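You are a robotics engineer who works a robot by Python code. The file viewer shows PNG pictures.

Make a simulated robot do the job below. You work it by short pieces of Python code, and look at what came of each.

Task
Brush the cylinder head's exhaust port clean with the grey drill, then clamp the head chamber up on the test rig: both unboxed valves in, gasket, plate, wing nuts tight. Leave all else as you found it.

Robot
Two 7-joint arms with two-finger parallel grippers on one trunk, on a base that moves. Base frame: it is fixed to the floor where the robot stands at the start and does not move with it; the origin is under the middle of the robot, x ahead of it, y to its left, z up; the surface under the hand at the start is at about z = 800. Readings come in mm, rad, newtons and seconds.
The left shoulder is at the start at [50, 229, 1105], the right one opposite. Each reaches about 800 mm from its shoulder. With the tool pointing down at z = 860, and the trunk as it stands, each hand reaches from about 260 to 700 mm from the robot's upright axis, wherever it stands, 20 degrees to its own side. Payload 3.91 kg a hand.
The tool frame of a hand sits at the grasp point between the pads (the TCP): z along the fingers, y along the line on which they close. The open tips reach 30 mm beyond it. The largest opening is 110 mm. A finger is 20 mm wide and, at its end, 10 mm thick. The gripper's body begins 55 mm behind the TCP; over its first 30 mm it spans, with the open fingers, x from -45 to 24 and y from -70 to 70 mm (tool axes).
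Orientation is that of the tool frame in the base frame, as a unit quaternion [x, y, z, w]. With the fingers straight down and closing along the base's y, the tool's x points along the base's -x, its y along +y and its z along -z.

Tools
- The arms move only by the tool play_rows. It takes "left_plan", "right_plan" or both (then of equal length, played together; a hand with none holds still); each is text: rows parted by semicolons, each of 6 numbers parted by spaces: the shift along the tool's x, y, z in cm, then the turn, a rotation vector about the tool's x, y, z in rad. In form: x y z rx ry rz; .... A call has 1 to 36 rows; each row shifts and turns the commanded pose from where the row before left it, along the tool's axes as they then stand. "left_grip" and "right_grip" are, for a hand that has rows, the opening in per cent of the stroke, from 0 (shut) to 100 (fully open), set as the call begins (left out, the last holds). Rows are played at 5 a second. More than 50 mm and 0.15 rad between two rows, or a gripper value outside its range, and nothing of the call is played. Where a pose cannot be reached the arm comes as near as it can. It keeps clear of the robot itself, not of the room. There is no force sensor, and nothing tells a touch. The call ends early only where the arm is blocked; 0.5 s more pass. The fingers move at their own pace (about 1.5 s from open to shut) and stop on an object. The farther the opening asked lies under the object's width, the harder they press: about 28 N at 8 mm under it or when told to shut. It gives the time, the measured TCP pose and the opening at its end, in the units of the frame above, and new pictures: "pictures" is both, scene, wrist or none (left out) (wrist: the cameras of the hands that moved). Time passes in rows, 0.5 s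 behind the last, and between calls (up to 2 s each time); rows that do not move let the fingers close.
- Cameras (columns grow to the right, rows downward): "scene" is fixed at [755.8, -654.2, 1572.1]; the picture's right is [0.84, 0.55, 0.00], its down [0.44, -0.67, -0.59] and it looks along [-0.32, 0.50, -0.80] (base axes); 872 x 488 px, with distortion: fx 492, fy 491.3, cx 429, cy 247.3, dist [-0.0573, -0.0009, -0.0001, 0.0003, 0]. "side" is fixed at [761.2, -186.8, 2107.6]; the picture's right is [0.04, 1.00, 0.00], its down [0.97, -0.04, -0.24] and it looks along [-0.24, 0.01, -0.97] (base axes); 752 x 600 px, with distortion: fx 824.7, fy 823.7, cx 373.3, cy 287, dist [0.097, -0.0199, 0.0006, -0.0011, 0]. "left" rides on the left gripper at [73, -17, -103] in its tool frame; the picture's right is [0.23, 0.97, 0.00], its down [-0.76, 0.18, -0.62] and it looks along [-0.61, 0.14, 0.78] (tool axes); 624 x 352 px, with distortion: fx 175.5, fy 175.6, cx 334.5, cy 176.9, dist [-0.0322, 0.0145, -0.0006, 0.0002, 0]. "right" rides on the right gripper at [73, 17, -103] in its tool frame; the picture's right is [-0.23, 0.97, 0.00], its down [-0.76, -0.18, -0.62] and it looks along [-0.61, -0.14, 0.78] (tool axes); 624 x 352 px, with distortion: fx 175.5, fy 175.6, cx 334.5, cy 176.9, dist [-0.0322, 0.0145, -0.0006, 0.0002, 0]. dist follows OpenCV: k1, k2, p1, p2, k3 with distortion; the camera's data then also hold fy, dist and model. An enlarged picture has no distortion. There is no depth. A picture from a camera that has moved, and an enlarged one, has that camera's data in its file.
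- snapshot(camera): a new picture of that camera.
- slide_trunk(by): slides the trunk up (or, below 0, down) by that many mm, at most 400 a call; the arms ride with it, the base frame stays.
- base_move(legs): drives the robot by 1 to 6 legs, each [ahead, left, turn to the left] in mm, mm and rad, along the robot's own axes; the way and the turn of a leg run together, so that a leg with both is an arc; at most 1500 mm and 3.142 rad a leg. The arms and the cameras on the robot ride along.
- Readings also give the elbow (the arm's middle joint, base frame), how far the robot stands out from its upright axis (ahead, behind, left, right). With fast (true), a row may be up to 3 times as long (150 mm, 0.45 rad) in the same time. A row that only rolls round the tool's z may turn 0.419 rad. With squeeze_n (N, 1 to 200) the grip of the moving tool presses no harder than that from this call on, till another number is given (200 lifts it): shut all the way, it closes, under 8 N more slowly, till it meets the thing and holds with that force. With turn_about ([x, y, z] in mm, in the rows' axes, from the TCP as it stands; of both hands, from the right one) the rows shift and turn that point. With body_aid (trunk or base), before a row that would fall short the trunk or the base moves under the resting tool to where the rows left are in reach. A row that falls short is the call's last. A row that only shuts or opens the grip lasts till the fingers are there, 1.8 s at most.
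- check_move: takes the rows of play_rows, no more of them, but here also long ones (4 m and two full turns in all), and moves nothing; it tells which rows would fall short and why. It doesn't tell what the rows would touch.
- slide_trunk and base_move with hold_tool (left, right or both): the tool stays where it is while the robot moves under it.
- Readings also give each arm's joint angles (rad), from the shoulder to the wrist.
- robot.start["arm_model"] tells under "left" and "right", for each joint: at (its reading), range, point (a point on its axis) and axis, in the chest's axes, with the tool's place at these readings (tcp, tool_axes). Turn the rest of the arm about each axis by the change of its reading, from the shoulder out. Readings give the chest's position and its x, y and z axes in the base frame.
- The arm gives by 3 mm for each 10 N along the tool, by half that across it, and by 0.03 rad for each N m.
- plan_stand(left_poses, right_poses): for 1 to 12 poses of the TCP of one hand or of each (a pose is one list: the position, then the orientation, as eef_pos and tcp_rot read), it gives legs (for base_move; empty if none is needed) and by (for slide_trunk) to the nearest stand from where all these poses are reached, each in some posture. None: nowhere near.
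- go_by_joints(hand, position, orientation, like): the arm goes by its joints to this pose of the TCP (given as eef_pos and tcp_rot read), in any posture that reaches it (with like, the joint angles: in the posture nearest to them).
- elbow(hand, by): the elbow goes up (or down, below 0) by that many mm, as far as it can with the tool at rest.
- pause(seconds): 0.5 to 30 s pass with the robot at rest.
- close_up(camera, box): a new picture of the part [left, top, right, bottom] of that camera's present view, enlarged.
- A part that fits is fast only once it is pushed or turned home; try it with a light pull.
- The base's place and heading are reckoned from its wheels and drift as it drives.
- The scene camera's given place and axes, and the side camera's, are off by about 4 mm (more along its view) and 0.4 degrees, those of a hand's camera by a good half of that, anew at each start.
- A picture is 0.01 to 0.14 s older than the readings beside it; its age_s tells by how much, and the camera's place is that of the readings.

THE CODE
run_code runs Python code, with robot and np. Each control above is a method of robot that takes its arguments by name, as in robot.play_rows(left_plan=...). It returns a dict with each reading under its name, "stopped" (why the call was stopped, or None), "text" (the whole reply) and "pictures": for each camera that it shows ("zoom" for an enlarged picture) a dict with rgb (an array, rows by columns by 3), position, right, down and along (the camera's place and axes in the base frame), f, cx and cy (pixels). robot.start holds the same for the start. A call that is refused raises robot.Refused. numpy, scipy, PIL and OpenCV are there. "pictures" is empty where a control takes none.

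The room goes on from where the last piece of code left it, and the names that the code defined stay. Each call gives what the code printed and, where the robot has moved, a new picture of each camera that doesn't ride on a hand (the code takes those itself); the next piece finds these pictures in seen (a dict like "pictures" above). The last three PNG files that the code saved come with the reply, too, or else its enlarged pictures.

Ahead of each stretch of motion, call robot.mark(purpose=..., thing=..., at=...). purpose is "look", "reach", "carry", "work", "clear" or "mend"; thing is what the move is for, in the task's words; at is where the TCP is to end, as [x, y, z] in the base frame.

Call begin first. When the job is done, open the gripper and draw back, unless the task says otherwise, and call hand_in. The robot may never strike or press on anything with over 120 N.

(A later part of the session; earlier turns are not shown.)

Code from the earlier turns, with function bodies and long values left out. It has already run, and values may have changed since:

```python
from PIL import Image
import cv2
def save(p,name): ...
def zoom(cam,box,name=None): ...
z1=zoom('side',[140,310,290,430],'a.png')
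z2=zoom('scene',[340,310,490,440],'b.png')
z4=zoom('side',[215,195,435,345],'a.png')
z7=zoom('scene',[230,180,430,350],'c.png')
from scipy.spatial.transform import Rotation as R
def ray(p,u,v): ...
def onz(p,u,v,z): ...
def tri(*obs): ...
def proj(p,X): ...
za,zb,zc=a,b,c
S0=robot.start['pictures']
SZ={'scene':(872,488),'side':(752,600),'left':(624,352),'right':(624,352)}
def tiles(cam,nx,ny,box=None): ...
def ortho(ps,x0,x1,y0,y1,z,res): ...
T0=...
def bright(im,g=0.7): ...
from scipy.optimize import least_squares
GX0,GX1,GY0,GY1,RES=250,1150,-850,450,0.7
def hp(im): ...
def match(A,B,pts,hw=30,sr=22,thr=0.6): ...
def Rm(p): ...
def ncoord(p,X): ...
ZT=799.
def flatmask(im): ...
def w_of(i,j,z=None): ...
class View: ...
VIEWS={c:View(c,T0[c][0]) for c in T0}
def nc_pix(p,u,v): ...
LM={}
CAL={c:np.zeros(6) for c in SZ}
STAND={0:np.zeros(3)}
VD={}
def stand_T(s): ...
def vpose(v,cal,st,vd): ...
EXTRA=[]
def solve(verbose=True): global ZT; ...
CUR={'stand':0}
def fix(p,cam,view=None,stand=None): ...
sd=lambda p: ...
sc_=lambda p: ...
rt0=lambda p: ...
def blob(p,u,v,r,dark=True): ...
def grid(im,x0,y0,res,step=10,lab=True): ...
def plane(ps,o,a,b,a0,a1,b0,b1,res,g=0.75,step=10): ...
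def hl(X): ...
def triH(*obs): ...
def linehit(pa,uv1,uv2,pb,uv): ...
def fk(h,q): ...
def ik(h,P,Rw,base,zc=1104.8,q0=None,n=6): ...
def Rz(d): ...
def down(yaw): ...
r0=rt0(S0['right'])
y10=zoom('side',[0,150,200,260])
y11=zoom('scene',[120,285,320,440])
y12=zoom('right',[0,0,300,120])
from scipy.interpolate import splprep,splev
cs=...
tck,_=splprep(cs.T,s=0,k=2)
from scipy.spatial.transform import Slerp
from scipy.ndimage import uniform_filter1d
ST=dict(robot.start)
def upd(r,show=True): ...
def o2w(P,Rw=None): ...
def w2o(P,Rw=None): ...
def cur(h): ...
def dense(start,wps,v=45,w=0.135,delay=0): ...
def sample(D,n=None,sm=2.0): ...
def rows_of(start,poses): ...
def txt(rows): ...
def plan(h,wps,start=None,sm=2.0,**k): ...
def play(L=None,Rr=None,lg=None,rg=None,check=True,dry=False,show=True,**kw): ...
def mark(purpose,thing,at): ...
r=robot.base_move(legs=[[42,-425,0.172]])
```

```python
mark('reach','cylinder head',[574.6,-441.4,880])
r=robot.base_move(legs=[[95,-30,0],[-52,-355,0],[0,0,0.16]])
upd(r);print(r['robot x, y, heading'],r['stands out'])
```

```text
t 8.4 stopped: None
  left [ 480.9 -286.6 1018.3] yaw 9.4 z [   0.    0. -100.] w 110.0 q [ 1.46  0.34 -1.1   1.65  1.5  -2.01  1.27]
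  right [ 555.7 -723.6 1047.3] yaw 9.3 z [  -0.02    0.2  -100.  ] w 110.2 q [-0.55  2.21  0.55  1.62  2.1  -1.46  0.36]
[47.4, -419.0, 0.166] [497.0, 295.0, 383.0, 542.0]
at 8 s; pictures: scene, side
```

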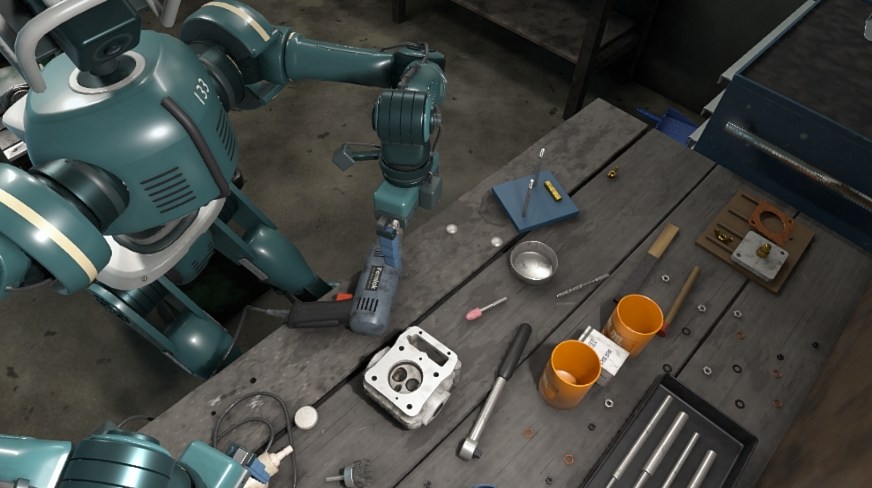

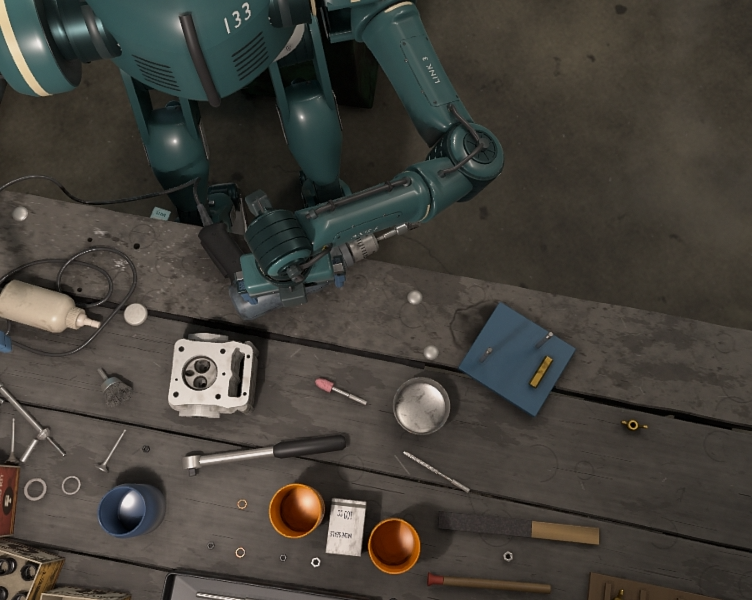

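```python
ZREF=ZT
REFC={c:fix(T0[c][0],c) for c in('side','scene')}
REFO={c:ortho([fix(p,c) for p in T0[c]],GX0,GX1,GY0,GY1,ZREF,RES) for c in REFC}
REFH={c:hp(REFO[c]) for c in REFC}
def flatmask2(im,k=45):
    g=im.astype(np.float32); l=g.mean(2); sat=(g.max(2)-g.min(2))/(l+1)
    bad=(l>135)|(l<20)|(sat>0.3)
    return cv2.dilate(bad.astype(np.uint8),np.ones((k,k),np.uint8))==0
RFM={c:flatmask2(REFO[c]) for c in REFC}
RP={'side':{},'scene':{}}
for i in range(50,1240,30):
    for j in range(50,1810,30):
        X=w_of(i,j)
        if X[0]>428+0.228*X[1]+15:
            for c in('side','scene'):
                if RFM[c][i,j]: RP[c][(i,j)]=(i,j);break
def texmatch(ps,sr=22,thr=0.62):
    Hh=hp(ortho(ps,GX0,GX1,GY0,GY1,ZREF,RES));out=[]
    for c in RP:
        for k,v in match(REFH[c],Hh,RP[c],hw=22,sr=sr,thr=thr).items():
            out.append((('R'+c,)+k,c,w_of(*k,ZREF),w_of(v[0],v[1],ZREF)))
    return out
def pnp_plane(p0,Xs,ncs,prior=(30,0.05)):
    pos,Rc=np.array(p0['position']),Rm(p0);Xs=np.array(Xs);d0=np.c_[np.array(ncs),np.ones(len(ncs))];W=np.ones(len(Xs))
    def err(x):
        d=d0@(Rc@R.from_rotvec(x[3:]*1e-3).as_matrix()).T;o=pos+x[:3]
        return (o+d*((Xs[:,2]-o[2])/d[:,2])[:,None])[:,:2]-Xs[:,:2]
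    x=np.zeros(6);e=err(x);x[:2]=-np.median(e,0)
    for thr in(5,2,0.8,0.4,0.3):
        W=1/np.sqrt(1+(np.linalg.norm(err(x),axis=1)/thr)**4)
        x=least_squares(lambda x:np.r_[(err(x)*W[:,None]).ravel()/0.2,x[:3]/prior[0],x[3:]*1e-3/prior[1]],x).x
    return pos+x[:3],Rc@R.from_rotvec(x[3:]*1e-3).as_matrix(),np.linalg.norm(err(x),axis=1)
def setpose(p,pos,Rc):
    q=dict(p);q['position']=pos;q['right'],q['down'],q['along']=Rc.T;return q
def register(cam,name=None,nx=3,ny=2,box=(0,0,624,240),ts=None):
    ts=ts or tiles(cam,nx,ny,box);p=fix(ts[0],cam);pos,Rc=p['position'],Rm(p)
    for it,sr in enumerate((24,6)):
        ps=[setpose(t,pos,Rc) for t in ts];m=texmatch(ps,sr)
        if len(m)<6: print('few matches',len(m));return None
        Xs=[np.r_[x[2][:2],ZREF] for x in m];ncs=[ncoord(ps[0],x[3]) for x in m]
        Xs=[onz(fix(T0[x[1]][0],x[1]),*proj(REFC[x[1]],x[2])[0],ZT) for x in m]
        pos,Rc,e=pnp_plane(ps[0],Xs,ncs)
    good=e<0.5
    print(cam,'inliers',good.sum(),'of',len(m),'med %.2f'%np.median(e[good]),'dpos',pos-p['position'],'drot mrad',R.from_matrix(Rc@Rm(p).T).as_rotvec()*1000)
    if name:
        v=View(cam,ts[0],CUR['stand'],tool=(np.array(ST[cam+'_eef_pos']),R.from_quat(ST[cam+'_tcp_rot']).as_matrix()));VIEWS[name]=v
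        for x,nc,g in zip(m,ncs,good):
            if g: v.obs[x[0]]=nc;VIEWS[x[1]].obs[x[0]]=ncoord(REFC[x[1]],x[2]);LM[x[0]]=x[2][:2]
    return pos,Rc,ts
STAND[1]=np.zeros(3);CUR['stand']=1
gl=register('left','L1');gr=register('right','R1')
solve()
for c,n in (('left','a.png'),('right','b.png')):
    p=robot.snapshot(camera=c)['pictures'][c]
    Image.fromarray(p['rgb']).resize((1248,704),Image.LANCZOS).save(n)
```

```text
left inliers 161 of 179 med 0.09 dpos [-0.06  1.55 -0.33] drot mrad [ 0.87  0.52 -0.1 ]
right inliers 43 of 58 med 0.09 dpos [0.45 2.18 0.93] drot mrad [-0.1   0.44  0.02]
ZT 800.31
scene [-0.86  0.88 -1.2 ] [ 2.52 -0.74 -4.85]
side [ 0.4  -2.43  3.99] [ 1.13 -2.88  0.8 ]
left [-0.27  1.13  1.49] [1.31 0.42 0.41]
right [ 0.18 -0.25 -0.39] [0.86 2.12 2.11]
stand 1 [0.12 1.95 0.18]
  side 324 med err 0.05 
  scene 209 med err 0.07 
  right 115 med err 0.07 [-0.17 -0.37  0.29  0.02  0.63  0.44]
  left 73 med err 0.08 [ 0.1   0.36  0.01  0.18 -0.25 -0.38]
  L1 161 med err 0.05 [-0.13 -0.23  0.05  0.12  0.35  0.47]
  R1 43 med err 0.06 [ 0.19  0.34 -0.31  0.17 -0.15  0.04]
at 8 s; pictures: a.png, b.png
```

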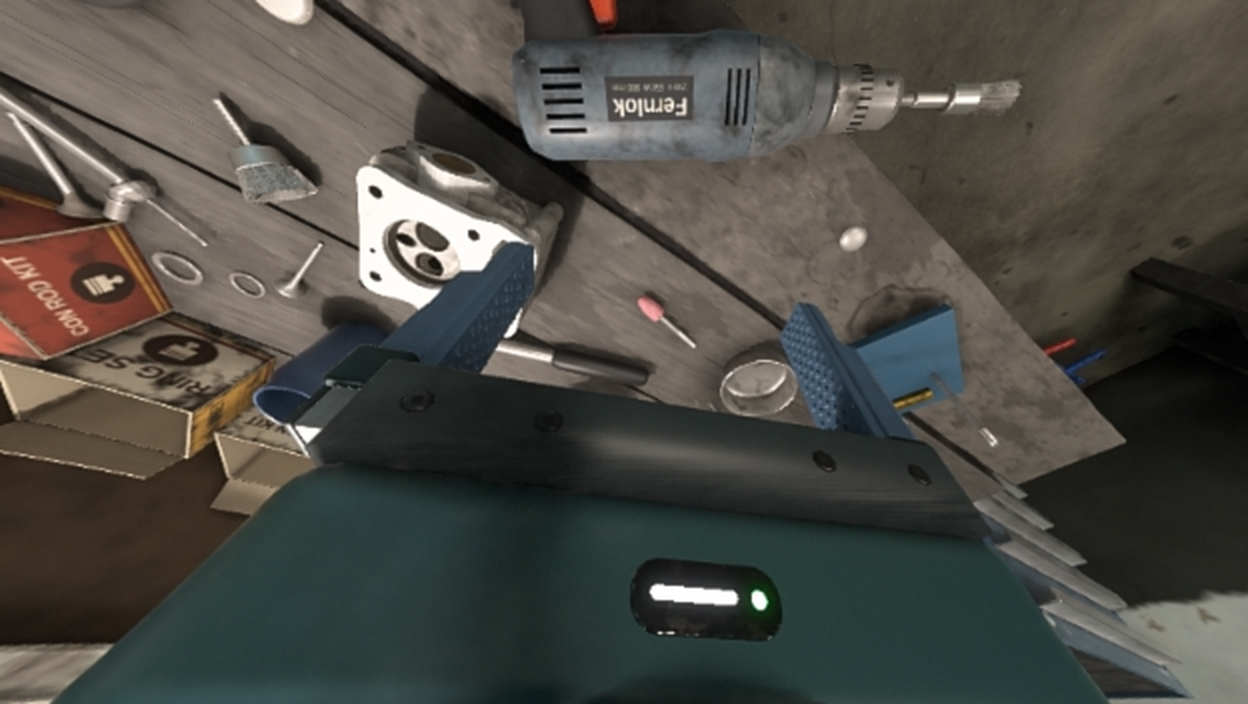

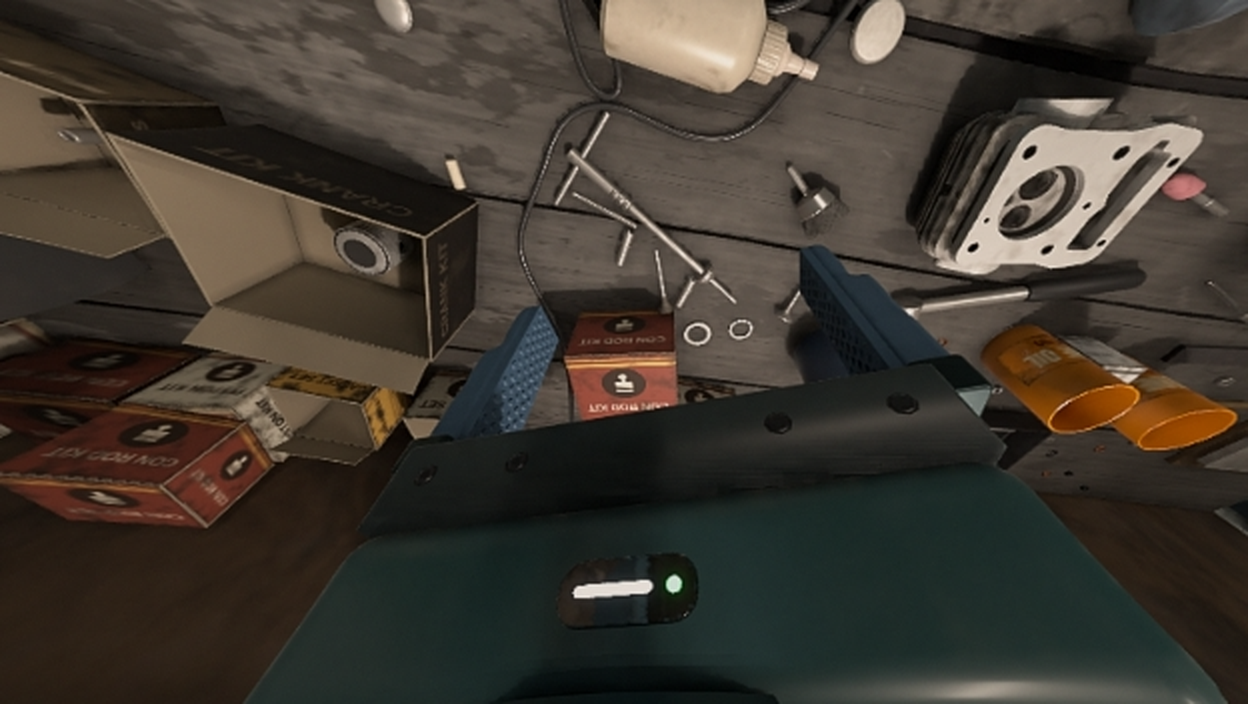

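```python
def tool_cam(h,p):
    # camera pose in the tool frame, calibrated
    TC={'left':([73,-17,-103],[0.2278,0.9737,0.],[-0.7623,0.1782,-0.6222],[-0.6058,0.1417,0.7829]),'right':([73,17,-103],[-0.2278,0.9737,0.],[-0.7623,-0.1782,-0.6222],[-0.6058,-0.1417,0.7829])}[h]
    M=np.array(TC[1:]).T;u,s,vt=np.linalg.svd(M);M=u@vt
    return setpose(p,np.array(TC[0])+M@CAL[h][:3],M@R.from_rotvec(CAL[h][3:]).as_matrix())
for n,v in VIEWS.items():
    if v.tool: print(n,v.tool[1].T@(v.pos-v.tool[0]),(v.tool[1].T@v.R).T.round(4).tolist())
def draw(im,p,pts,col=(255,0,0),closed=False,s=1):
    uv=(proj(p,pts)+0.5)*s-0.5
    cv2.polylines(im,[np.round(uv*16).astype(np.int32)],closed,col,1,cv2.LINE_AA,4)
def finger_lines(w):
    L=[]
    for s in(-1,1):
        y=s*w/2
        L.append([[10,y,-20],[10,y,30],[-10,y,30],[-10,y,-20]]);L.append([[10,y,30],[10,y+s*10,30],[10,y+s*10,0]])
    return L
ims=[]
for box in([215,110,285,180],[380,140,450,210]):
    p=zoom('left',box);im=bright(p['rgb'],0.6).copy();q=tool_cam('left',p)
    for l in finger_lines(110): draw(im,q,l)
    ims.append(im)
Image.fromarray(np.vstack(ims)).resize((936,1050)).save('a.png')
w1=zoom('left',[425,20,525,76]);Image.fromarray(bright(w1['rgb'],0.7)).resize((1248,700),Image.BICUBIC).save('b.png')
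w2=zoom('right',[440,35,615,145]);Image.fromarray(bright(w2['rgb'],0.55)).resize((1248,700),Image.BICUBIC).save('c.png')
w3=zoom('right',[275,105,415,190])
```

```text
L1 [  74.88  -16.99 -102.4 ] [[0.227, 0.9739, 0.0018], [-0.7616, 0.1787, -0.6229], [-0.607, 0.1401, 0.7823]]
R1 [  71.83   18.14 -103.38] [[-0.2258, 0.9742, 0.0033], [-0.7617, -0.1744, -0.6241], [-0.6074, -0.1434, 0.7814]]
at 8 s; pictures: a.png, b.png, c.png
```

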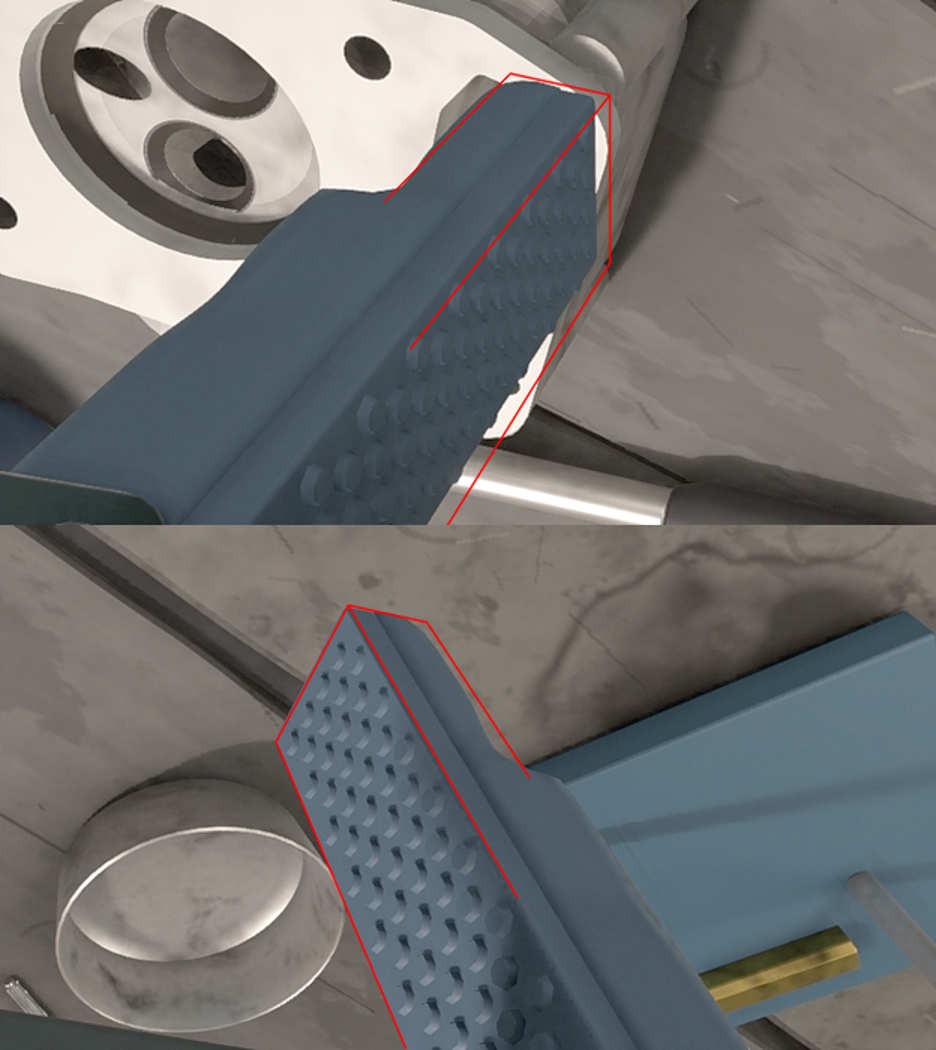

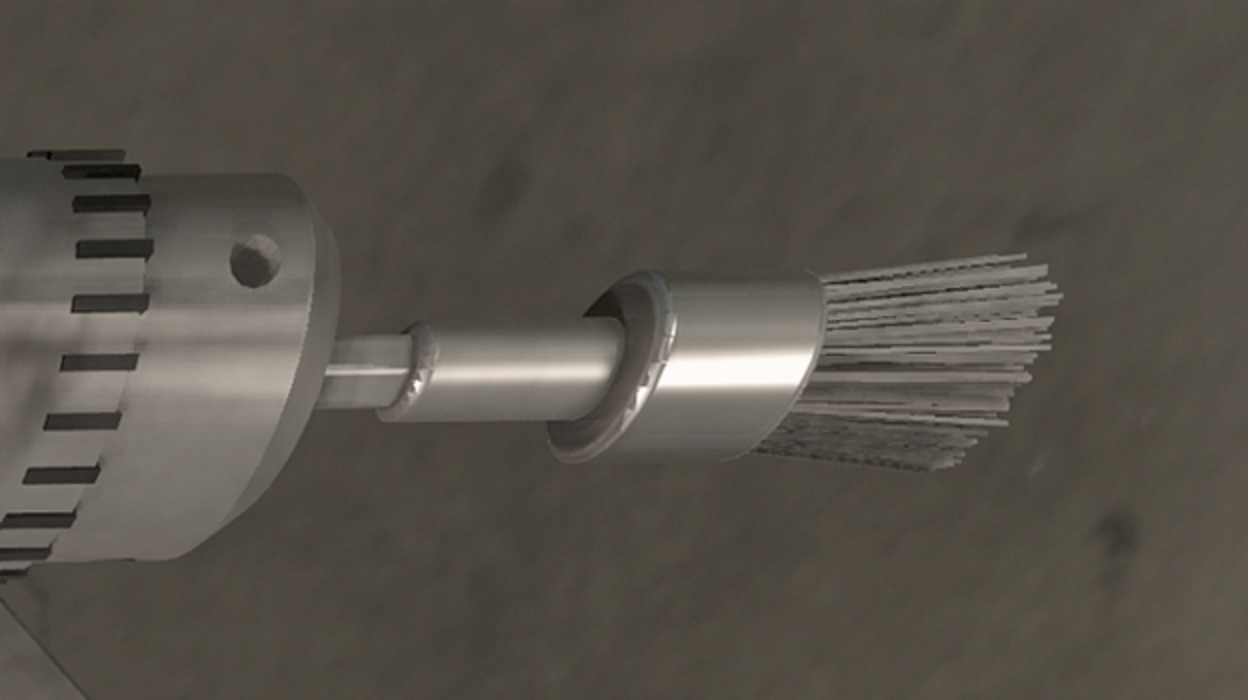

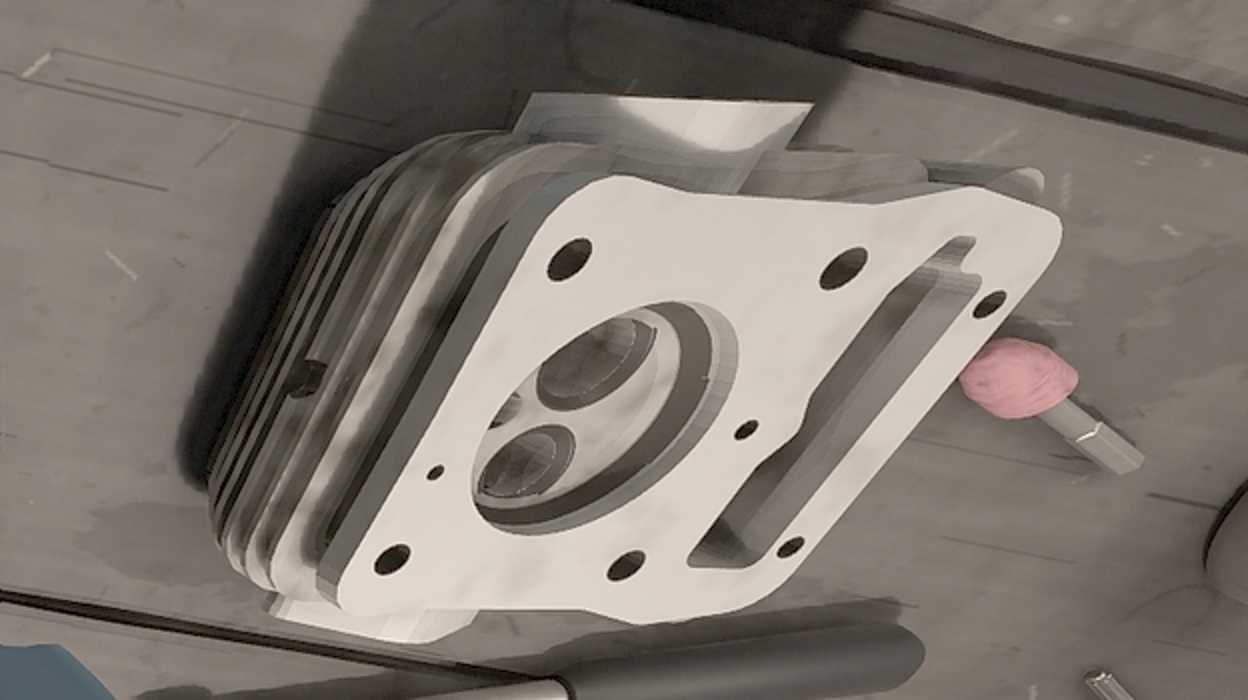

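```python
def headpose_from(obs):
    X={n:tri(*o)[0] for n,o in obs.items()};return X
HH={}
for n,a,b,c in [('h1',(208,194),(285,254),(187,177)),('h2',(412,205),(386,142),(331,160)),('h3',(389,431),(514,239),(352,281)),('h4',(182,419),(415,359),(224,295)),('s1',(539,232),(457,84),(425,161)),('s2',(521,418),(561,160),(433,263)),('s3',(417,318),(457,181),(353,223)),('s4',(184,345),(369,328),(208,260))]:
    k=1 if n[0]=='h' else 0.7
    (A,ea),(B,eb),(C,ec)=blob(z1,*a,int(19*k)),blob(z2,*b,int(14*k)),blob(zc,*c,int(13*k))
    HH[n]=tri((sd(z1),*A),(sc_(z2),*B),(rt0(zc),*C))[0]
hc=(HH['h1']+HH['h2']+HH['h3']+HH['h4'])/4
ex=(HH['h3']-HH['h2']+HH['h4']-HH['h1']);ey=(HH['h2']-HH['h1']+HH['h3']-HH['h4'])
hyaw=(np.arctan2(ex[1],ex[0])+np.arctan2(ey[1],ey[0])-np.pi/2)/2
RH=Rz(np.degrees(hyaw));ux,uy,uz=RH.T
HM={n:hl(X)*[1,1,0] for n,X in HH.items()};print(hc,np.degrees(hyaw),HM)
W2=fix(w2,'right','R1');W1=fix(w1,'left','L1')
Image.fromarray(np.hstack([plane([W2],hc-uy*45.5,-uz,ux,-12,60,-55,55,0.2,g=0.6),plane([sc_(z2)],hc-uy*45.5,-uz,ux,-12,60,-55,55,0.2,g=0.6)])).save('a.png')
def lineplane(p,a,b):
    o,d1=ray(p,*a);_,d2=ray(p,*b);n=np.cross(d1,d2);return o,n/np.linalg.norm(n)
def line3(*pl):
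    N=np.array([n for o,n in pl]);d=np.linalg.svd(N)[2][-1]
    x=np.linalg.lstsq(np.vstack([N,d]),np.r_[[o@n for o,n in pl],0],rcond=None)[0];return x,d
def online(x,d,p,u,v):
    o,r_=ray(p,u,v);t=np.linalg.lstsq(np.stack([d,-r_],1),o-x,rcond=None)[0];return x+d*t[0]
w4=zoom('side',[335,205,430,265]);w5=zoom('scene',[380,180,425,240])
Image.fromarray(bright(w4['rgb'])).save('b.png');Image.fromarray(bright(z7['rgb'][10:190,520:760])).resize((960,720),Image.BICUBIC).save('c.png')
```

```text
[ 574.62 -441.35  877.97] -5.363725741185579 {'h1': array([-33.82, -30.85,  -0.  ]), 'h2': array([-33.82,  30.86,  -0.  ]), 'h3': array([33.81, 30.83,  0.  ]), 'h4': array([ 33.83, -30.84,   0.  ]), 's1': array([-27.85,  69.67,   0.  ]), 's2': array([27.86, 69.64,  0.  ]), 's3': array([ 0.01, 35.82,  0.  ]), 's4': array([ 11.93, -32.84,   0.  ])}
at 8 s; pictures: a.png, b.png, c.png
```

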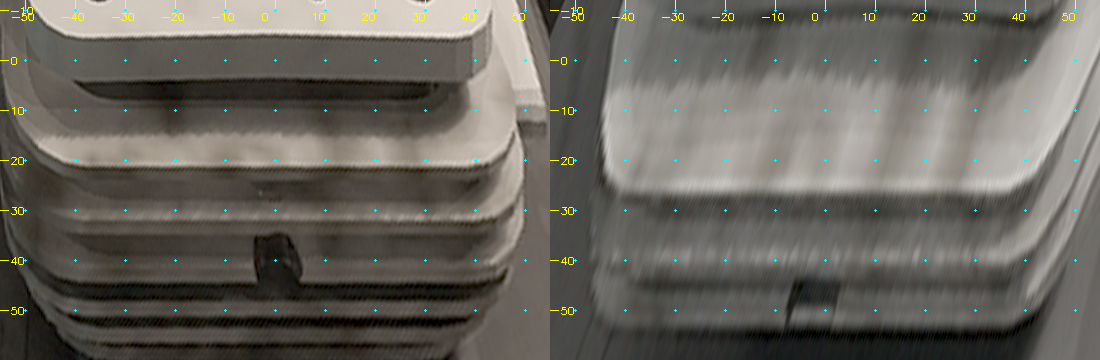

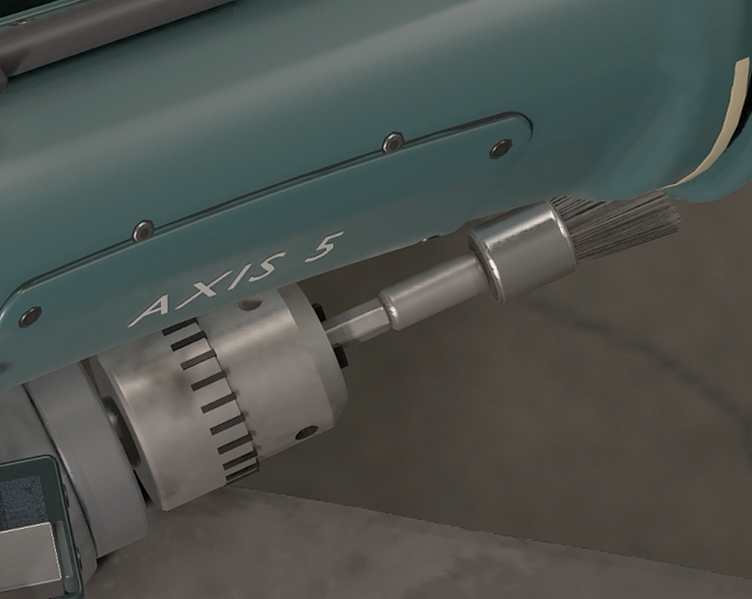

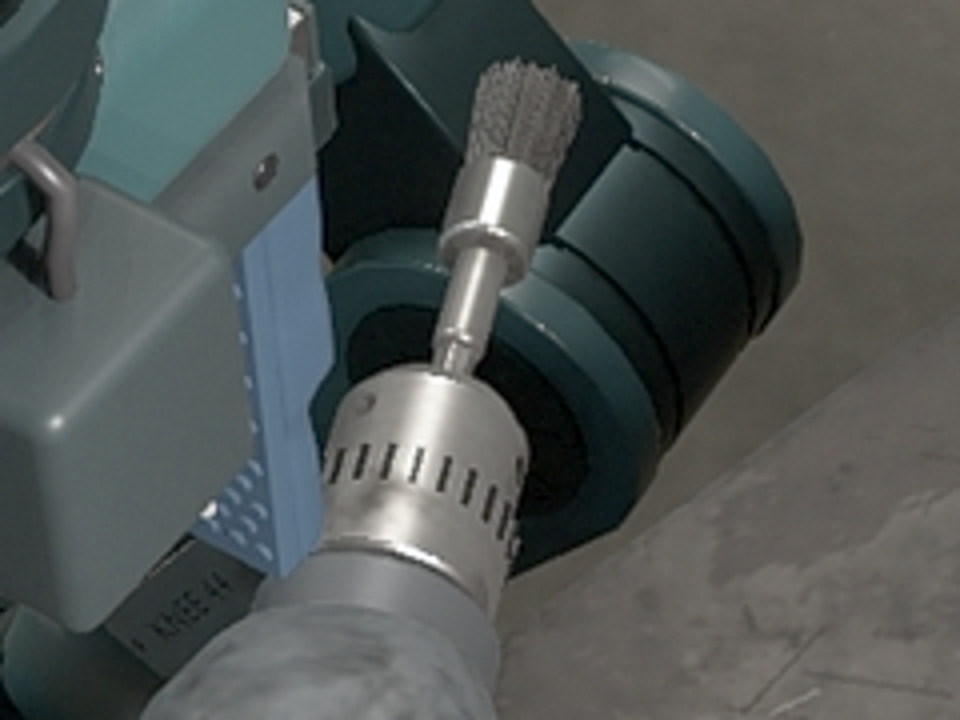

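```python
# brush axis
pl=[lineplane(W1,(400/2,371/2),(800/2,364/2)),lineplane(sd(w4),(392,310),(560,232)),lineplane(sc_(z7),(520+457/4,10+345/4),(520+527/4,10+85/4))]
bx,bd=line3(*pl);bd*=np.sign(bd[1]);print('brush dir',bd,np.degrees(np.arctan2(bd[1],bd[0])))
for n,uv in [('chuck front',(333,333)),('cup back',(487,266)),('cup front',(563,231))]: print(n,online(bx,bd,sd(w4),*uv))
btip=online(bx,bd,W1,995/2,361/2);print('tip',btip,online(bx,bd,sd(z4),697,131))
Ghead=hc+uy*0.3+uz*3.5;Rg=down(np.degrees(hyaw))
mark('reach','cylinder head',Ghead)
L=plan('left',[(Ghead+[-6,10,75],Rg),(Ghead+[0,0,45],Rg,25)])
play(L,lg=102.5)
g=register('left','L2',nx=3,ny=2)
p=robot.snapshot(camera='left')['pictures']['left']
Image.fromarray(p['rgb']).resize((1248,704),Image.LANCZOS).save('a.png')
```

```text
brush dir [-0.4   0.92  0.02] 113.41127028109351
chuck front [ 363.4  -168.46  830.39]
cup back [ 349.69 -136.8   831.08]
cup front [ 342.83 -120.97  831.42]
tip [333.38 -99.14 831.89] [ 333.77 -100.04  831.87]
t 10.3 stopped: None
  left [ 574.17 -441.65  924.3 ] yaw -5.3 z [  -0.41   -0.18 -100.  ] w 103.0 q [ 1.55 -0.22 -1.48  0.83  1.49 -1.62  0.79]
  right [ 556.02 -721.25 1047.4 ] yaw 9.4 z [  -0.02    0.2  -100.  ] w 110.2 q [-0.55  2.21  0.55  1.62  2.1  -1.46  0.36]
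left inliers 76 of 85 med 0.08 dpos [ 0.24  2.49 -0.27] drot mrad [-0.44 -1.49 -0.33]
at 11 s; pictures: scene, side, a.png
```

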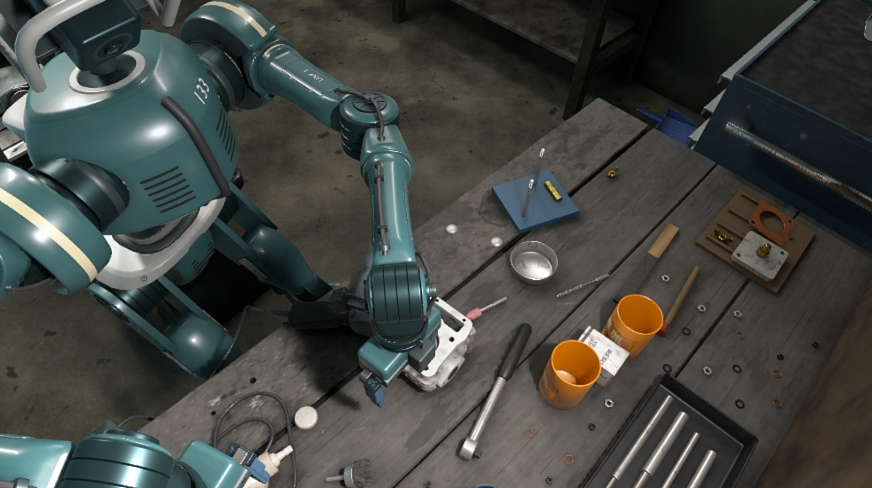

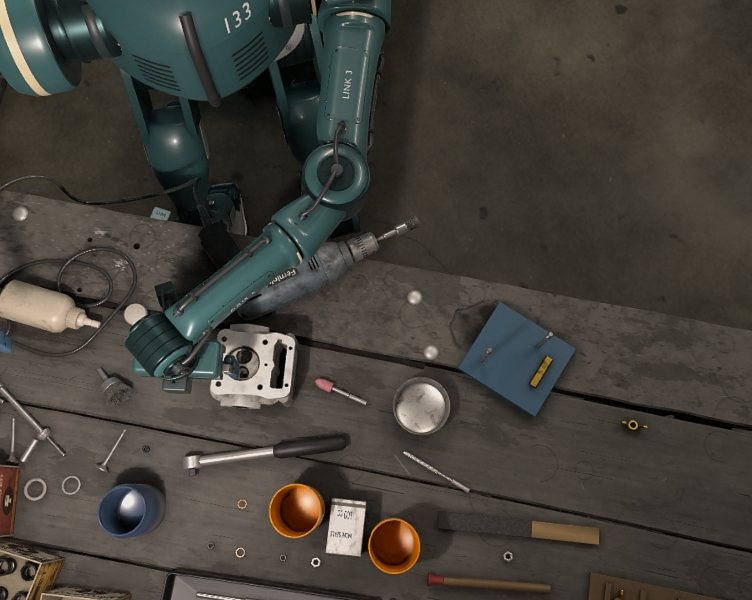

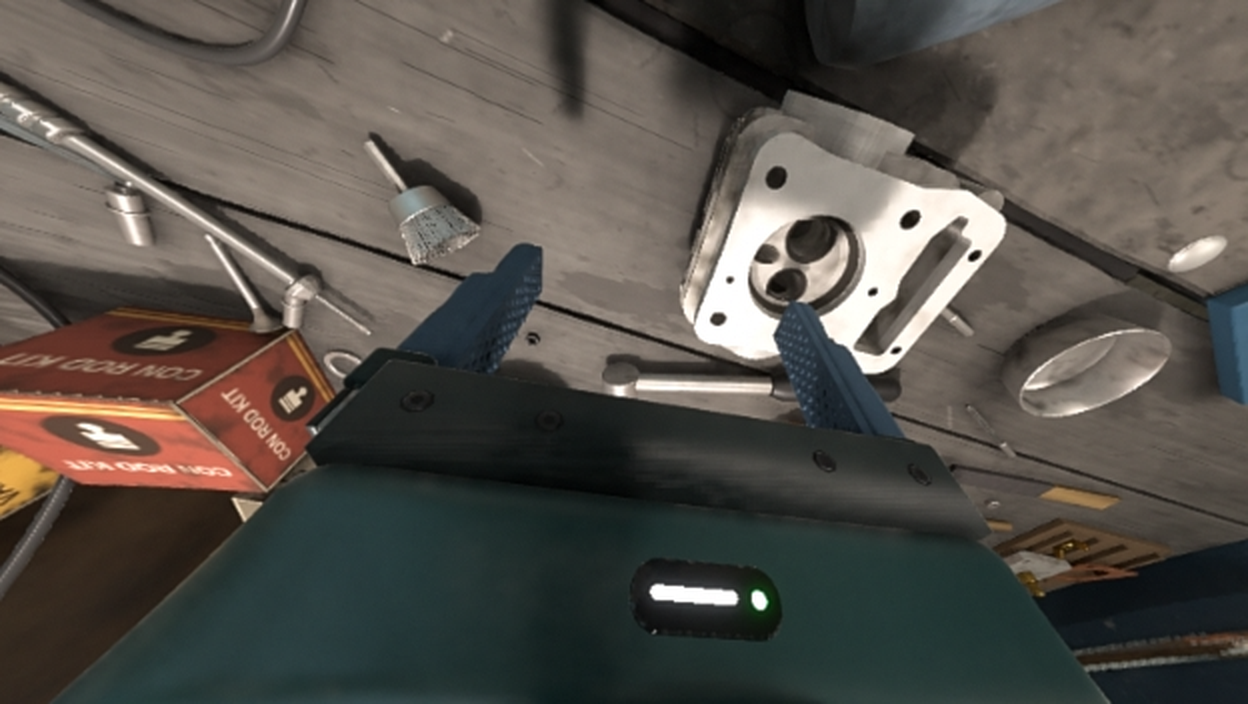

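```python
solve()
print(ST['text'])
q1=zoom('left',[335,40,510,195]);q2=zoom('side',[195,315,315,415]);q3=zoom('scene',[390,285,490,400])
for p,n in((q1,'a.png'),(q2,'b.png'),(q3,'c.png')): save(p,n)
```

```text
ZT 799.36
scene [-1.65  0.82 -3.23] [ 2.49 -0.57 -4.54]
side [ 0.63 -2.99  0.64] [ 1.24 -2.87  1.17]
left [1.17 0.49 1.08] [0.96 0.   0.71]
right [-0.62 -0.96 -1.28] [0.85 1.87 2.37]
stand 1 [0.34 1.43 0.24]
  side 358 med err 0.05 
  scene 213 med err 0.07 
  right 115 med err 0.07 [ 0.04 -0.37  0.3   0.05  0.63  0.47]
  left 73 med err 0.08 [-0.07  0.42 -0.16  0.49 -0.1  -0.39]
  L1 161 med err 0.05 [-0.72 -0.37 -0.31  0.45  0.46  0.5 ]
  R1 43 med err 0.06 [-0.1   0.27 -0.35  0.14 -0.2   0.08]
  L2 76 med err 0.05 [ 0.91  0.01  0.51 -0.71 -0.35  0.05]
clock: 10.3
left_eef_pos: [574.0, -443.6, 924.3]
left_tcp_rot: [0.046, 0.999, -0.001, -0.002]
left_gripper_width: 103.0
left_joint angles: [1.548, -0.222, -1.482, 0.827, 1.494, -1.625, 0.792]
left_elbow: [366.6, -224.6, 1100.8]
right_eef_pos: [555.8, -723.2, 1047.4]
right_tcp_rot: [-0.082, 0.997, 0.001, 0.0]
right_gripper_width: 110.2
right_joint angles: [-0.552, 2.213, 0.55, 1.618, 2.103, -1.457, 0.36]
right_elbow: [286.0, -859.7, 1260.2]
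left joints allow a turn about the tool's z of: [3.665, -2.094]
trunk travel left (down, up): [-325.0, 178.0]
robot x, y, heading: [47.5, -419.0, 0.166]
stands out: [563.0, 295.0, 295.0, 543.0]
chest position: [46.8, -419.9, 1106.0]
chest axes: [[0.9867, 0.1628, 0.0], [-0.1628, 0.9867, 0.0002], [0.0001, -0.0002, 1.0]]
at 11 s; pictures: a.png, b.png, c.png
```

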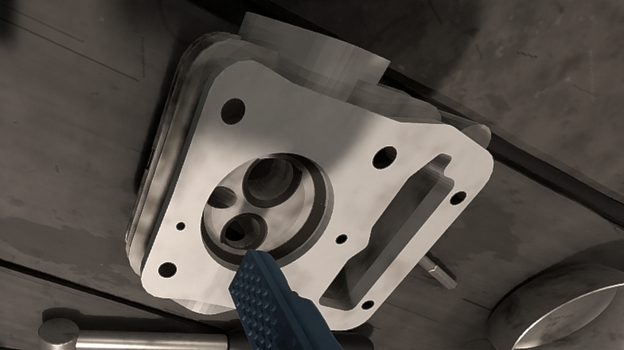

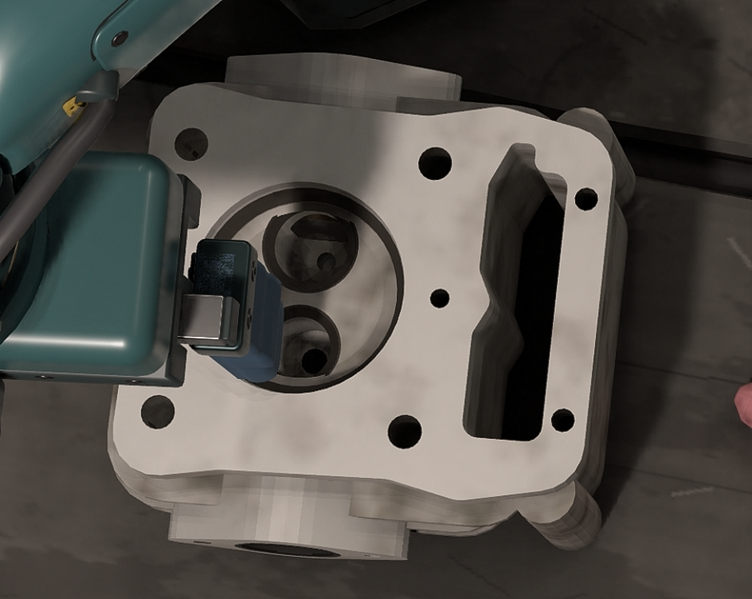

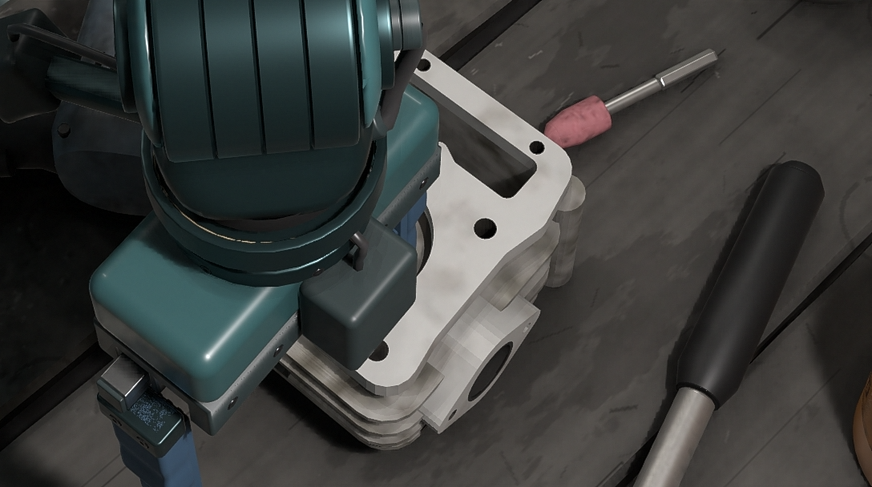

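```python
def solve_patch():
    pass
import inspect
# allow for the readings' noise, and hold the bench near 800
EXTRA.clear()
_old=solve
def vd_prior(cal,vd,st): return [0.]
src_sc=np.array([1,1,1,1e-3,1e-3,1e-3])
def solve2():
    global ZT
    # gauge only: keep relative geometry, refit hand-eye and stand with looser reading noise
    hv=[n for n in VIEWS if VIEWS[n].cam in('left','right')]
    act={n:vpose(VIEWS[n],CAL[VIEWS[n].cam],STAND[VIEWS[n].stand],VD[n]) for n in hv}
    sts=[s for s in STAND]
    def f(x):
        cal={'left':x[:6]*src_sc,'right':x[6:12]*src_sc};st={s:x[12+3*i:15+3*i]*[1,1,1e-3] for i,s in enumerate(sts)};r=[]
        for n in hv:
            v=VIEWS[n];Rs,t=stand_T(st[v.stand]);pos=Rs.T@(act[n][0]-t);Rc=Rs.T@act[n][1]
            d=np.r_[v.R.T@(pos-v.pos),R.from_matrix(v.R.T@Rc).as_rotvec()]-cal[v.cam];VD[n]=d
            r.append(d/[.9,.9,.9,.0012,.0012,.0012])
        for c in cal: r.append(cal[c]/[1.5,1.5,2.5,.0025,.0025,.0025])
        for s in sts: r.append(st[s]/([1.5,1.5,.002] if s==0 else [30,30,.05]))
        for h,obs in FOBS.items():
            for p,X,uv in obs:
                q=tool_cam2(h,p,cal[h]);r.append((proj(q,X)[0]-uv)*np.linalg.norm(X-q['position'])/p['f']/0.35)
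        f.out=cal,st
        return np.concatenate(r)
    x=least_squares(f,np.zeros(12+3*len(sts))).x;f(x);cal,st=f.out;CAL.update(cal);STAND.update(st)
    for c in cal: print(c,cal[c]/src_sc)
    print({s:STAND[s]*[1,1,1000] for s in st});print({n:VD[n]/src_sc for n in hv})
TCN={}
for h,TC in {'left':([73,-17,-103],[0.2278,0.9737,0.],[-0.7623,0.1782,-0.6222],[-0.6058,0.1417,0.7829]),'right':([73,17,-103],[-0.2278,0.9737,0.],[-0.7623,-0.1782,-0.6222],[-0.6058,-0.1417,0.7829])}.items():
    u,s,vt=np.linalg.svd(np.array(TC[1:]).T);TCN[h]=(np.array(TC[0],float),u@vt)
def tool_cam2(h,p,cal): return setpose(p,TCN[h][0]+TCN[h][1]@cal[:3],TCN[h][1]@R.from_rotvec(cal[3:]).as_matrix())
def tool_cam(h,p): return tool_cam2(h,p,CAL[h])
def tool_from_cam(h,pos,Rc):
    q=tool_cam(h,{});Rt=Rc@Rm(q).T;return pos-Rt@q['position'],Rt
FOBS={'left':[],'right':[]}
FZ={}
ims=[]
for h in('left','right'):
    w=ST[h+'_gripper_width'];row=[]
    for s in(-1,1):
        c=proj(tool_cam(h,S0[h]),[0,s*w/2,30])[0];p=zoom(h,[int(c[0]-26),int(c[1]-22),int(c[0]+26),int(c[1]+22)]);FZ[h,s]=(p,w)
        im=bright(p['rgb'],0.5).copy();q=tool_cam(h,p)
        for x in(10,-10):
            uv=proj(q,[x,s*w/2,30])[0];cv2.circle(im,(int(uv[0]),int(uv[1])),2,(255,0,0),-1);print(h,s,x,uv+[624*(s>0),352*(h=='right')])
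        row.append(cv2.copyMakeBorder(im,0,352-im.shape[0],0,0,0))
    ims.append(np.hstack(row))
Image.fromarray(np.vstack(ims)).save('a.png')
def fitpose(obs,P0,R0,prior=None):
    def f(x):
        Rw=R.from_rotvec(x[3:]*1e-2).as_matrix()@R0;r=[]
        for p,X,uv in obs:
            W=P0+x[:3]+Rw@X;r.append((proj(p,W)[0]-uv)*((W-p['position'])@p['along'])/p['f'])
        return np.concatenate(r)
    s=least_squares(f,np.zeros(6),loss='soft_l1',f_scale=0.2)
    return P0+s.x[:3],R.from_rotvec(s.x[3:]*1e-2).as_matrix()@R0,np.linalg.norm(s.fun.reshape(-1,2),axis=1)
def ypr(Rw): return np.array([np.degrees(np.arctan2(Rw[1,0],Rw[0,0])),np.degrees(Rw[0,2]),np.degrees(Rw[1,2])])
Q1,Q2,Q3=fix(q1,'left','L2'),sd(q2),sc_(q3)
obs=[]
for p,d,r_ in [(Q1,{'h1':(233,111),'h2':(385,158),'h4':(168,270),'s1':(458,198),'s2':(367,305),'s3':(341,239),'s4':(180,226)},19),(Q2,{'h2':(434,163),'h3':(404,432),'h4':(157,411),'s1':(586,198),'s2':(563,420),'s3':(439,298)},23),(Q3,{'h3':(485,228),'s2':(537,148)},17)]:
    for n,uv in d.items(): obs.append((p,HM[n],np.array(blob(p,*uv,int(r_*(1 if n[0]=='h' else .65)))[0])))
hP,hR,e=fitpose(obs,hc+[0,60,0],RH);print(hP,ypr(hR),e)
print('tool by vision',tool_from_cam('left',Q1['position'],Rm(Q1)),cur('left')[0])
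```

```text
left -1 10 [317.44  89.85]
left -1 -10 [315.74 265.82]
left 1 10 [980.97 106.99]
left 1 -10 [907.33 252.6 ]
right -1 10 [275.27 459.03]
right -1 -10 [350.21 600.34]
right 1 10 [940.92 437.92]
right 1 -10 [941.28 610.53]
[ 562.19 -379.09  877.22] [-6.81  0.18 -0.17] [0.27 0.3  0.21 0.26 0.17 0.12 0.16 0.07 0.15 0.32 0.17 0.19 0.03 0.24 0.22]
tool by vision (array([ 573.67, -442.6 ,  925.18]), array([[-1.  ,  0.09, -0.  ],
       [ 0.09,  1.  , -0.  ],
       [ 0.  , -0.  , -1.  ]])) [ 574.41 -442.16  924.3 ]
at 11 s; pictures: a.png
```

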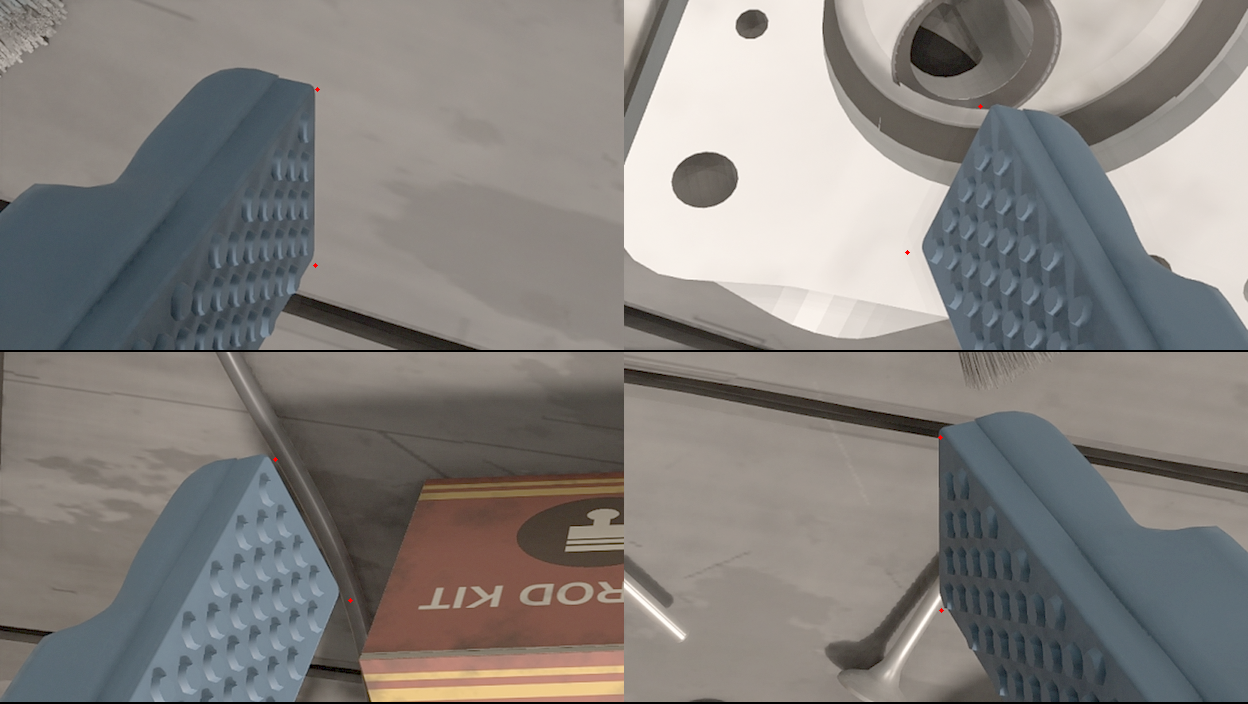

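```python
FCOR={('left',-1):[(315,86),(314,257)],('left',1):[(367,101),(296,247)],('right',-1):[(269,101),(339,241)],('right',1):[(315,77),(316,248)]}
FO=[(h,FZ[h,s][0],x,s,FZ[h,s][1],np.array(uv,float)) for (h,s),l in FCOR.items() for x,uv in zip((10,-10),l)]
NUI=np.zeros(3)
def solve(verbose=True):
    global ZT,NUI
    names=list(VIEWS);hv=[n for n in names if VIEWS[n].cam in('left','right')];cams=list(SZ);sts=[s for s in STAND if s!=0]
    keys=list(LM);ki={k:i for i,k in enumerate(keys)}
    ob={n:(np.array([ki[k] for k in VIEWS[n].obs]),np.array(list(VIEWS[n].obs.values()))) for n in names}
    sc=src_sc
    x0=np.concatenate([CAL[c]/sc for c in cams]+[VD.get(n,np.zeros(6))/sc for n in hv]+[STAND[s]/[1,1,1e-3] for s in sts]+[[ZT],NUI])
    def unpack(x):
        cal={c:x[6*i:6*i+6]*sc for i,c in enumerate(cams)};o=6*len(cams)
        vd={n:x[o+6*i:o+6*i+6]*sc for i,n in enumerate(hv)};o+=6*len(hv)
        st={0:np.zeros(3)};st.update({s:x[o+3*i:o+3*i+3]*[1,1,1e-3] for i,s in enumerate(sts)});o+=3*len(sts)
        return cal,vd,st,x[o]
    W={n:np.ones(len(ob[n][0])) for n in names}
    def core(x):
        cal,vd,st,zt=unpack(x);P={};acc=np.zeros((len(keys),2));ws=np.zeros(len(keys))+1e-9
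        for n in names:
            v=VIEWS[n];pos,Rc=vpose(v,cal[v.cam],st[v.stand],vd.get(n,np.zeros(6)))
            d=np.c_[ob[n][1],np.ones(len(ob[n][1]))]@Rc.T
            P[n]=(pos+d*((zt-pos[2])/d[:,2])[:,None])[:,:2]
            acc[ob[n][0]]+=P[n]*W[n][:,None]**2;ws[ob[n][0]]+=W[n]**2
        mean=acc/ws[:,None]
        return cal,vd,st,zt,{n:P[n]-mean[ob[n][0]] for n in names},mean
    def f(x):
        cal,vd,st,zt,E,mean=core(x)
        r=[(E[n]*W[n][:,None]).ravel()/0.25 for n in names]
        for c in cams:
            r.append(cal[c]/(np.array([2.5,2.5,5,.004,.004,.004]) if c in('side','scene') else np.array([1.5,1.5,2.5,.0025,.0025,.0025])))
        for n in hv: r.append(vd[n]/np.array([.8,.8,.8,.0012,.0012,.0012]))
        for s in sts: r.append(st[s]/[30,30,.05])
        nu=x[-3:];r.append(nu/0.7)
        for h,p,xx,s,w,uv in FO:
            q=tool_cam2(h,p,cal[h]);X=np.array([xx*(1+nu[0]/10),s*(w/2+nu[1]),30+nu[2]]);r.append((proj(q,X)[0]-uv)*150/p['f']/0.35)
        return np.concatenate(r)
    x=x0
    for it,thr in enumerate((1.5,0.4,0.4)):
        x=least_squares(f,x,method='lm',max_nfev=4*len(x)).x
        cal,vd,st,zt,E,mean=core(x)
        for n in names: W[n]=1/np.sqrt(1+(np.linalg.norm(E[n],axis=1)/thr)**4)
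    CAL.update(cal);VD.update(vd);STAND.update(st);ZT=zt;NUI=x[-3:]
    if verbose:
        print('ZT',round(zt,2),'nui',NUI)
        for c in cams: print(c,cal[c][:3],cal[c][3:]*1000)
        for s in sts: print('stand',s,st[s]*[1,1,1000])
        for n in names: print(' ',n,len(E[n]),'med err %.2f'%np.median(np.linalg.norm(E[n],axis=1)),vd[n]/sc if n in vd else '')
solve()
H0OBS={}
for n,a,b,c in [('h1',(208,194),(285,254),(187,177)),('h2',(412,205),(386,142),(331,160)),('h3',(389,431),(514,239),(352,281)),('h4',(182,419),(415,359),(224,295)),('s1',(539,232),(457,84),(425,161)),('s2',(521,418),(561,160),(433,263)),('s3',(417,318),(457,181),(353,223)),('s4',(184,345),(369,328),(208,260))]:
    k=1 if n[0]=='h' else 0.7
    H0OBS[n]=(blob(z1,*a,int(19*k))[0],blob(z2,*b,int(14*k))[0],blob(zc,*c,int(13*k))[0])
HNOM={'h1':(-34,-31),'h2':(-34,31),'h3':(34,31),'h4':(34,-31),'s1':(-28,70),'s2':(28,70),'s3':(0,36),'s4':(12,-33)}
def headmodel():
    global HM,HS
    X={n:tri((sd(z1),*o[0]),(sc_(z2),*o[1]),(rt0(zc),*o[2]))[0] for n,o in H0OBS.items()}
    HS=(np.linalg.norm(X['h1']-X['h3'])+np.linalg.norm(X['h2']-X['h4']))/2/np.hypot(68,62)
    HM={n:np.r_[np.array(v)*HS,0] for n,v in HNOM.items()};print('scale',HS,'height',X['h1'][2]-ZT)
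headmodel()
Q1,Q2,Q3=fix(q1,'left','L2'),sd(q2),sc_(q3)
obs=[]
for p,d,r_ in [(Q1,{'h1':(233,111),'h2':(385,158),'h4':(168,270),'s1':(458,198),'s2':(367,305),'s3':(341,239),'s4':(180,226)},19),(Q2,{'h2':(434,163),'h3':(404,432),'h4':(157,411),'s1':(586,198),'s2':(563,420),'s3':(439,298)},23),(Q3,{'h3':(485,228),'s2':(537,148)},17)]:
    for n,uv in d.items(): obs.append((p,HM[n],np.array(blob(p,*uv,int(r_*(1 if n[0]=='h' else .65)))[0])))
hP,hR,e=fitpose(obs,hP,hR);print(hP,ypr(hR),e)
TV=tool_from_cam('left',Q1['position'],Rm(Q1));print('tool by vision',TV[0],cur('left')[0])
```

```text
ZT 799.63 nui [-0.25  0.31  0.01]
scene [-1.06  1.03 -2.1 ] [ 2.48 -0.26 -4.19]
side [ 0.63 -2.27  2.35] [ 1.1  -2.79  1.62]
left [0.66 0.98 2.01] [ 0.9  -0.29  1.04]
right [ 0.01 -0.17 -0.72] [0.83 1.69 2.61]
stand 1 [0.15 1.98 0.05]
  side 358 med err 0.05 
  scene 213 med err 0.07 
  right 115 med err 0.07 [ 0.05 -0.62  0.56  0.11  0.55  0.57]
  left 73 med err 0.07 [-0.08  0.65 -0.21  0.56 -0.11 -0.36]
  L1 161 med err 0.05 [-0.91 -0.25 -0.42  0.45  0.56  0.37]
  R1 43 med err 0.06 [-0.3   0.09 -0.15  0.19 -0.24 -0.  ]
  L2 76 med err 0.05 [ 1.28  0.2   0.24 -0.85 -0.35 -0.12]
scale 0.9965103415094586 height 77.78429545956078
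[ 562.83 -378.81  877.45] [-6.87  0.19  0.  ] [0.07 0.14 0.05 0.13 0.2  0.1  0.03 0.07 0.06 0.12 0.06 0.03 0.07 0.16 0.16]
tool by vision [ 573.37 -441.68  925.52] [ 574.17 -441.61  924.3 ]
at 11 s; pictures: none, as the robot has not moved
```

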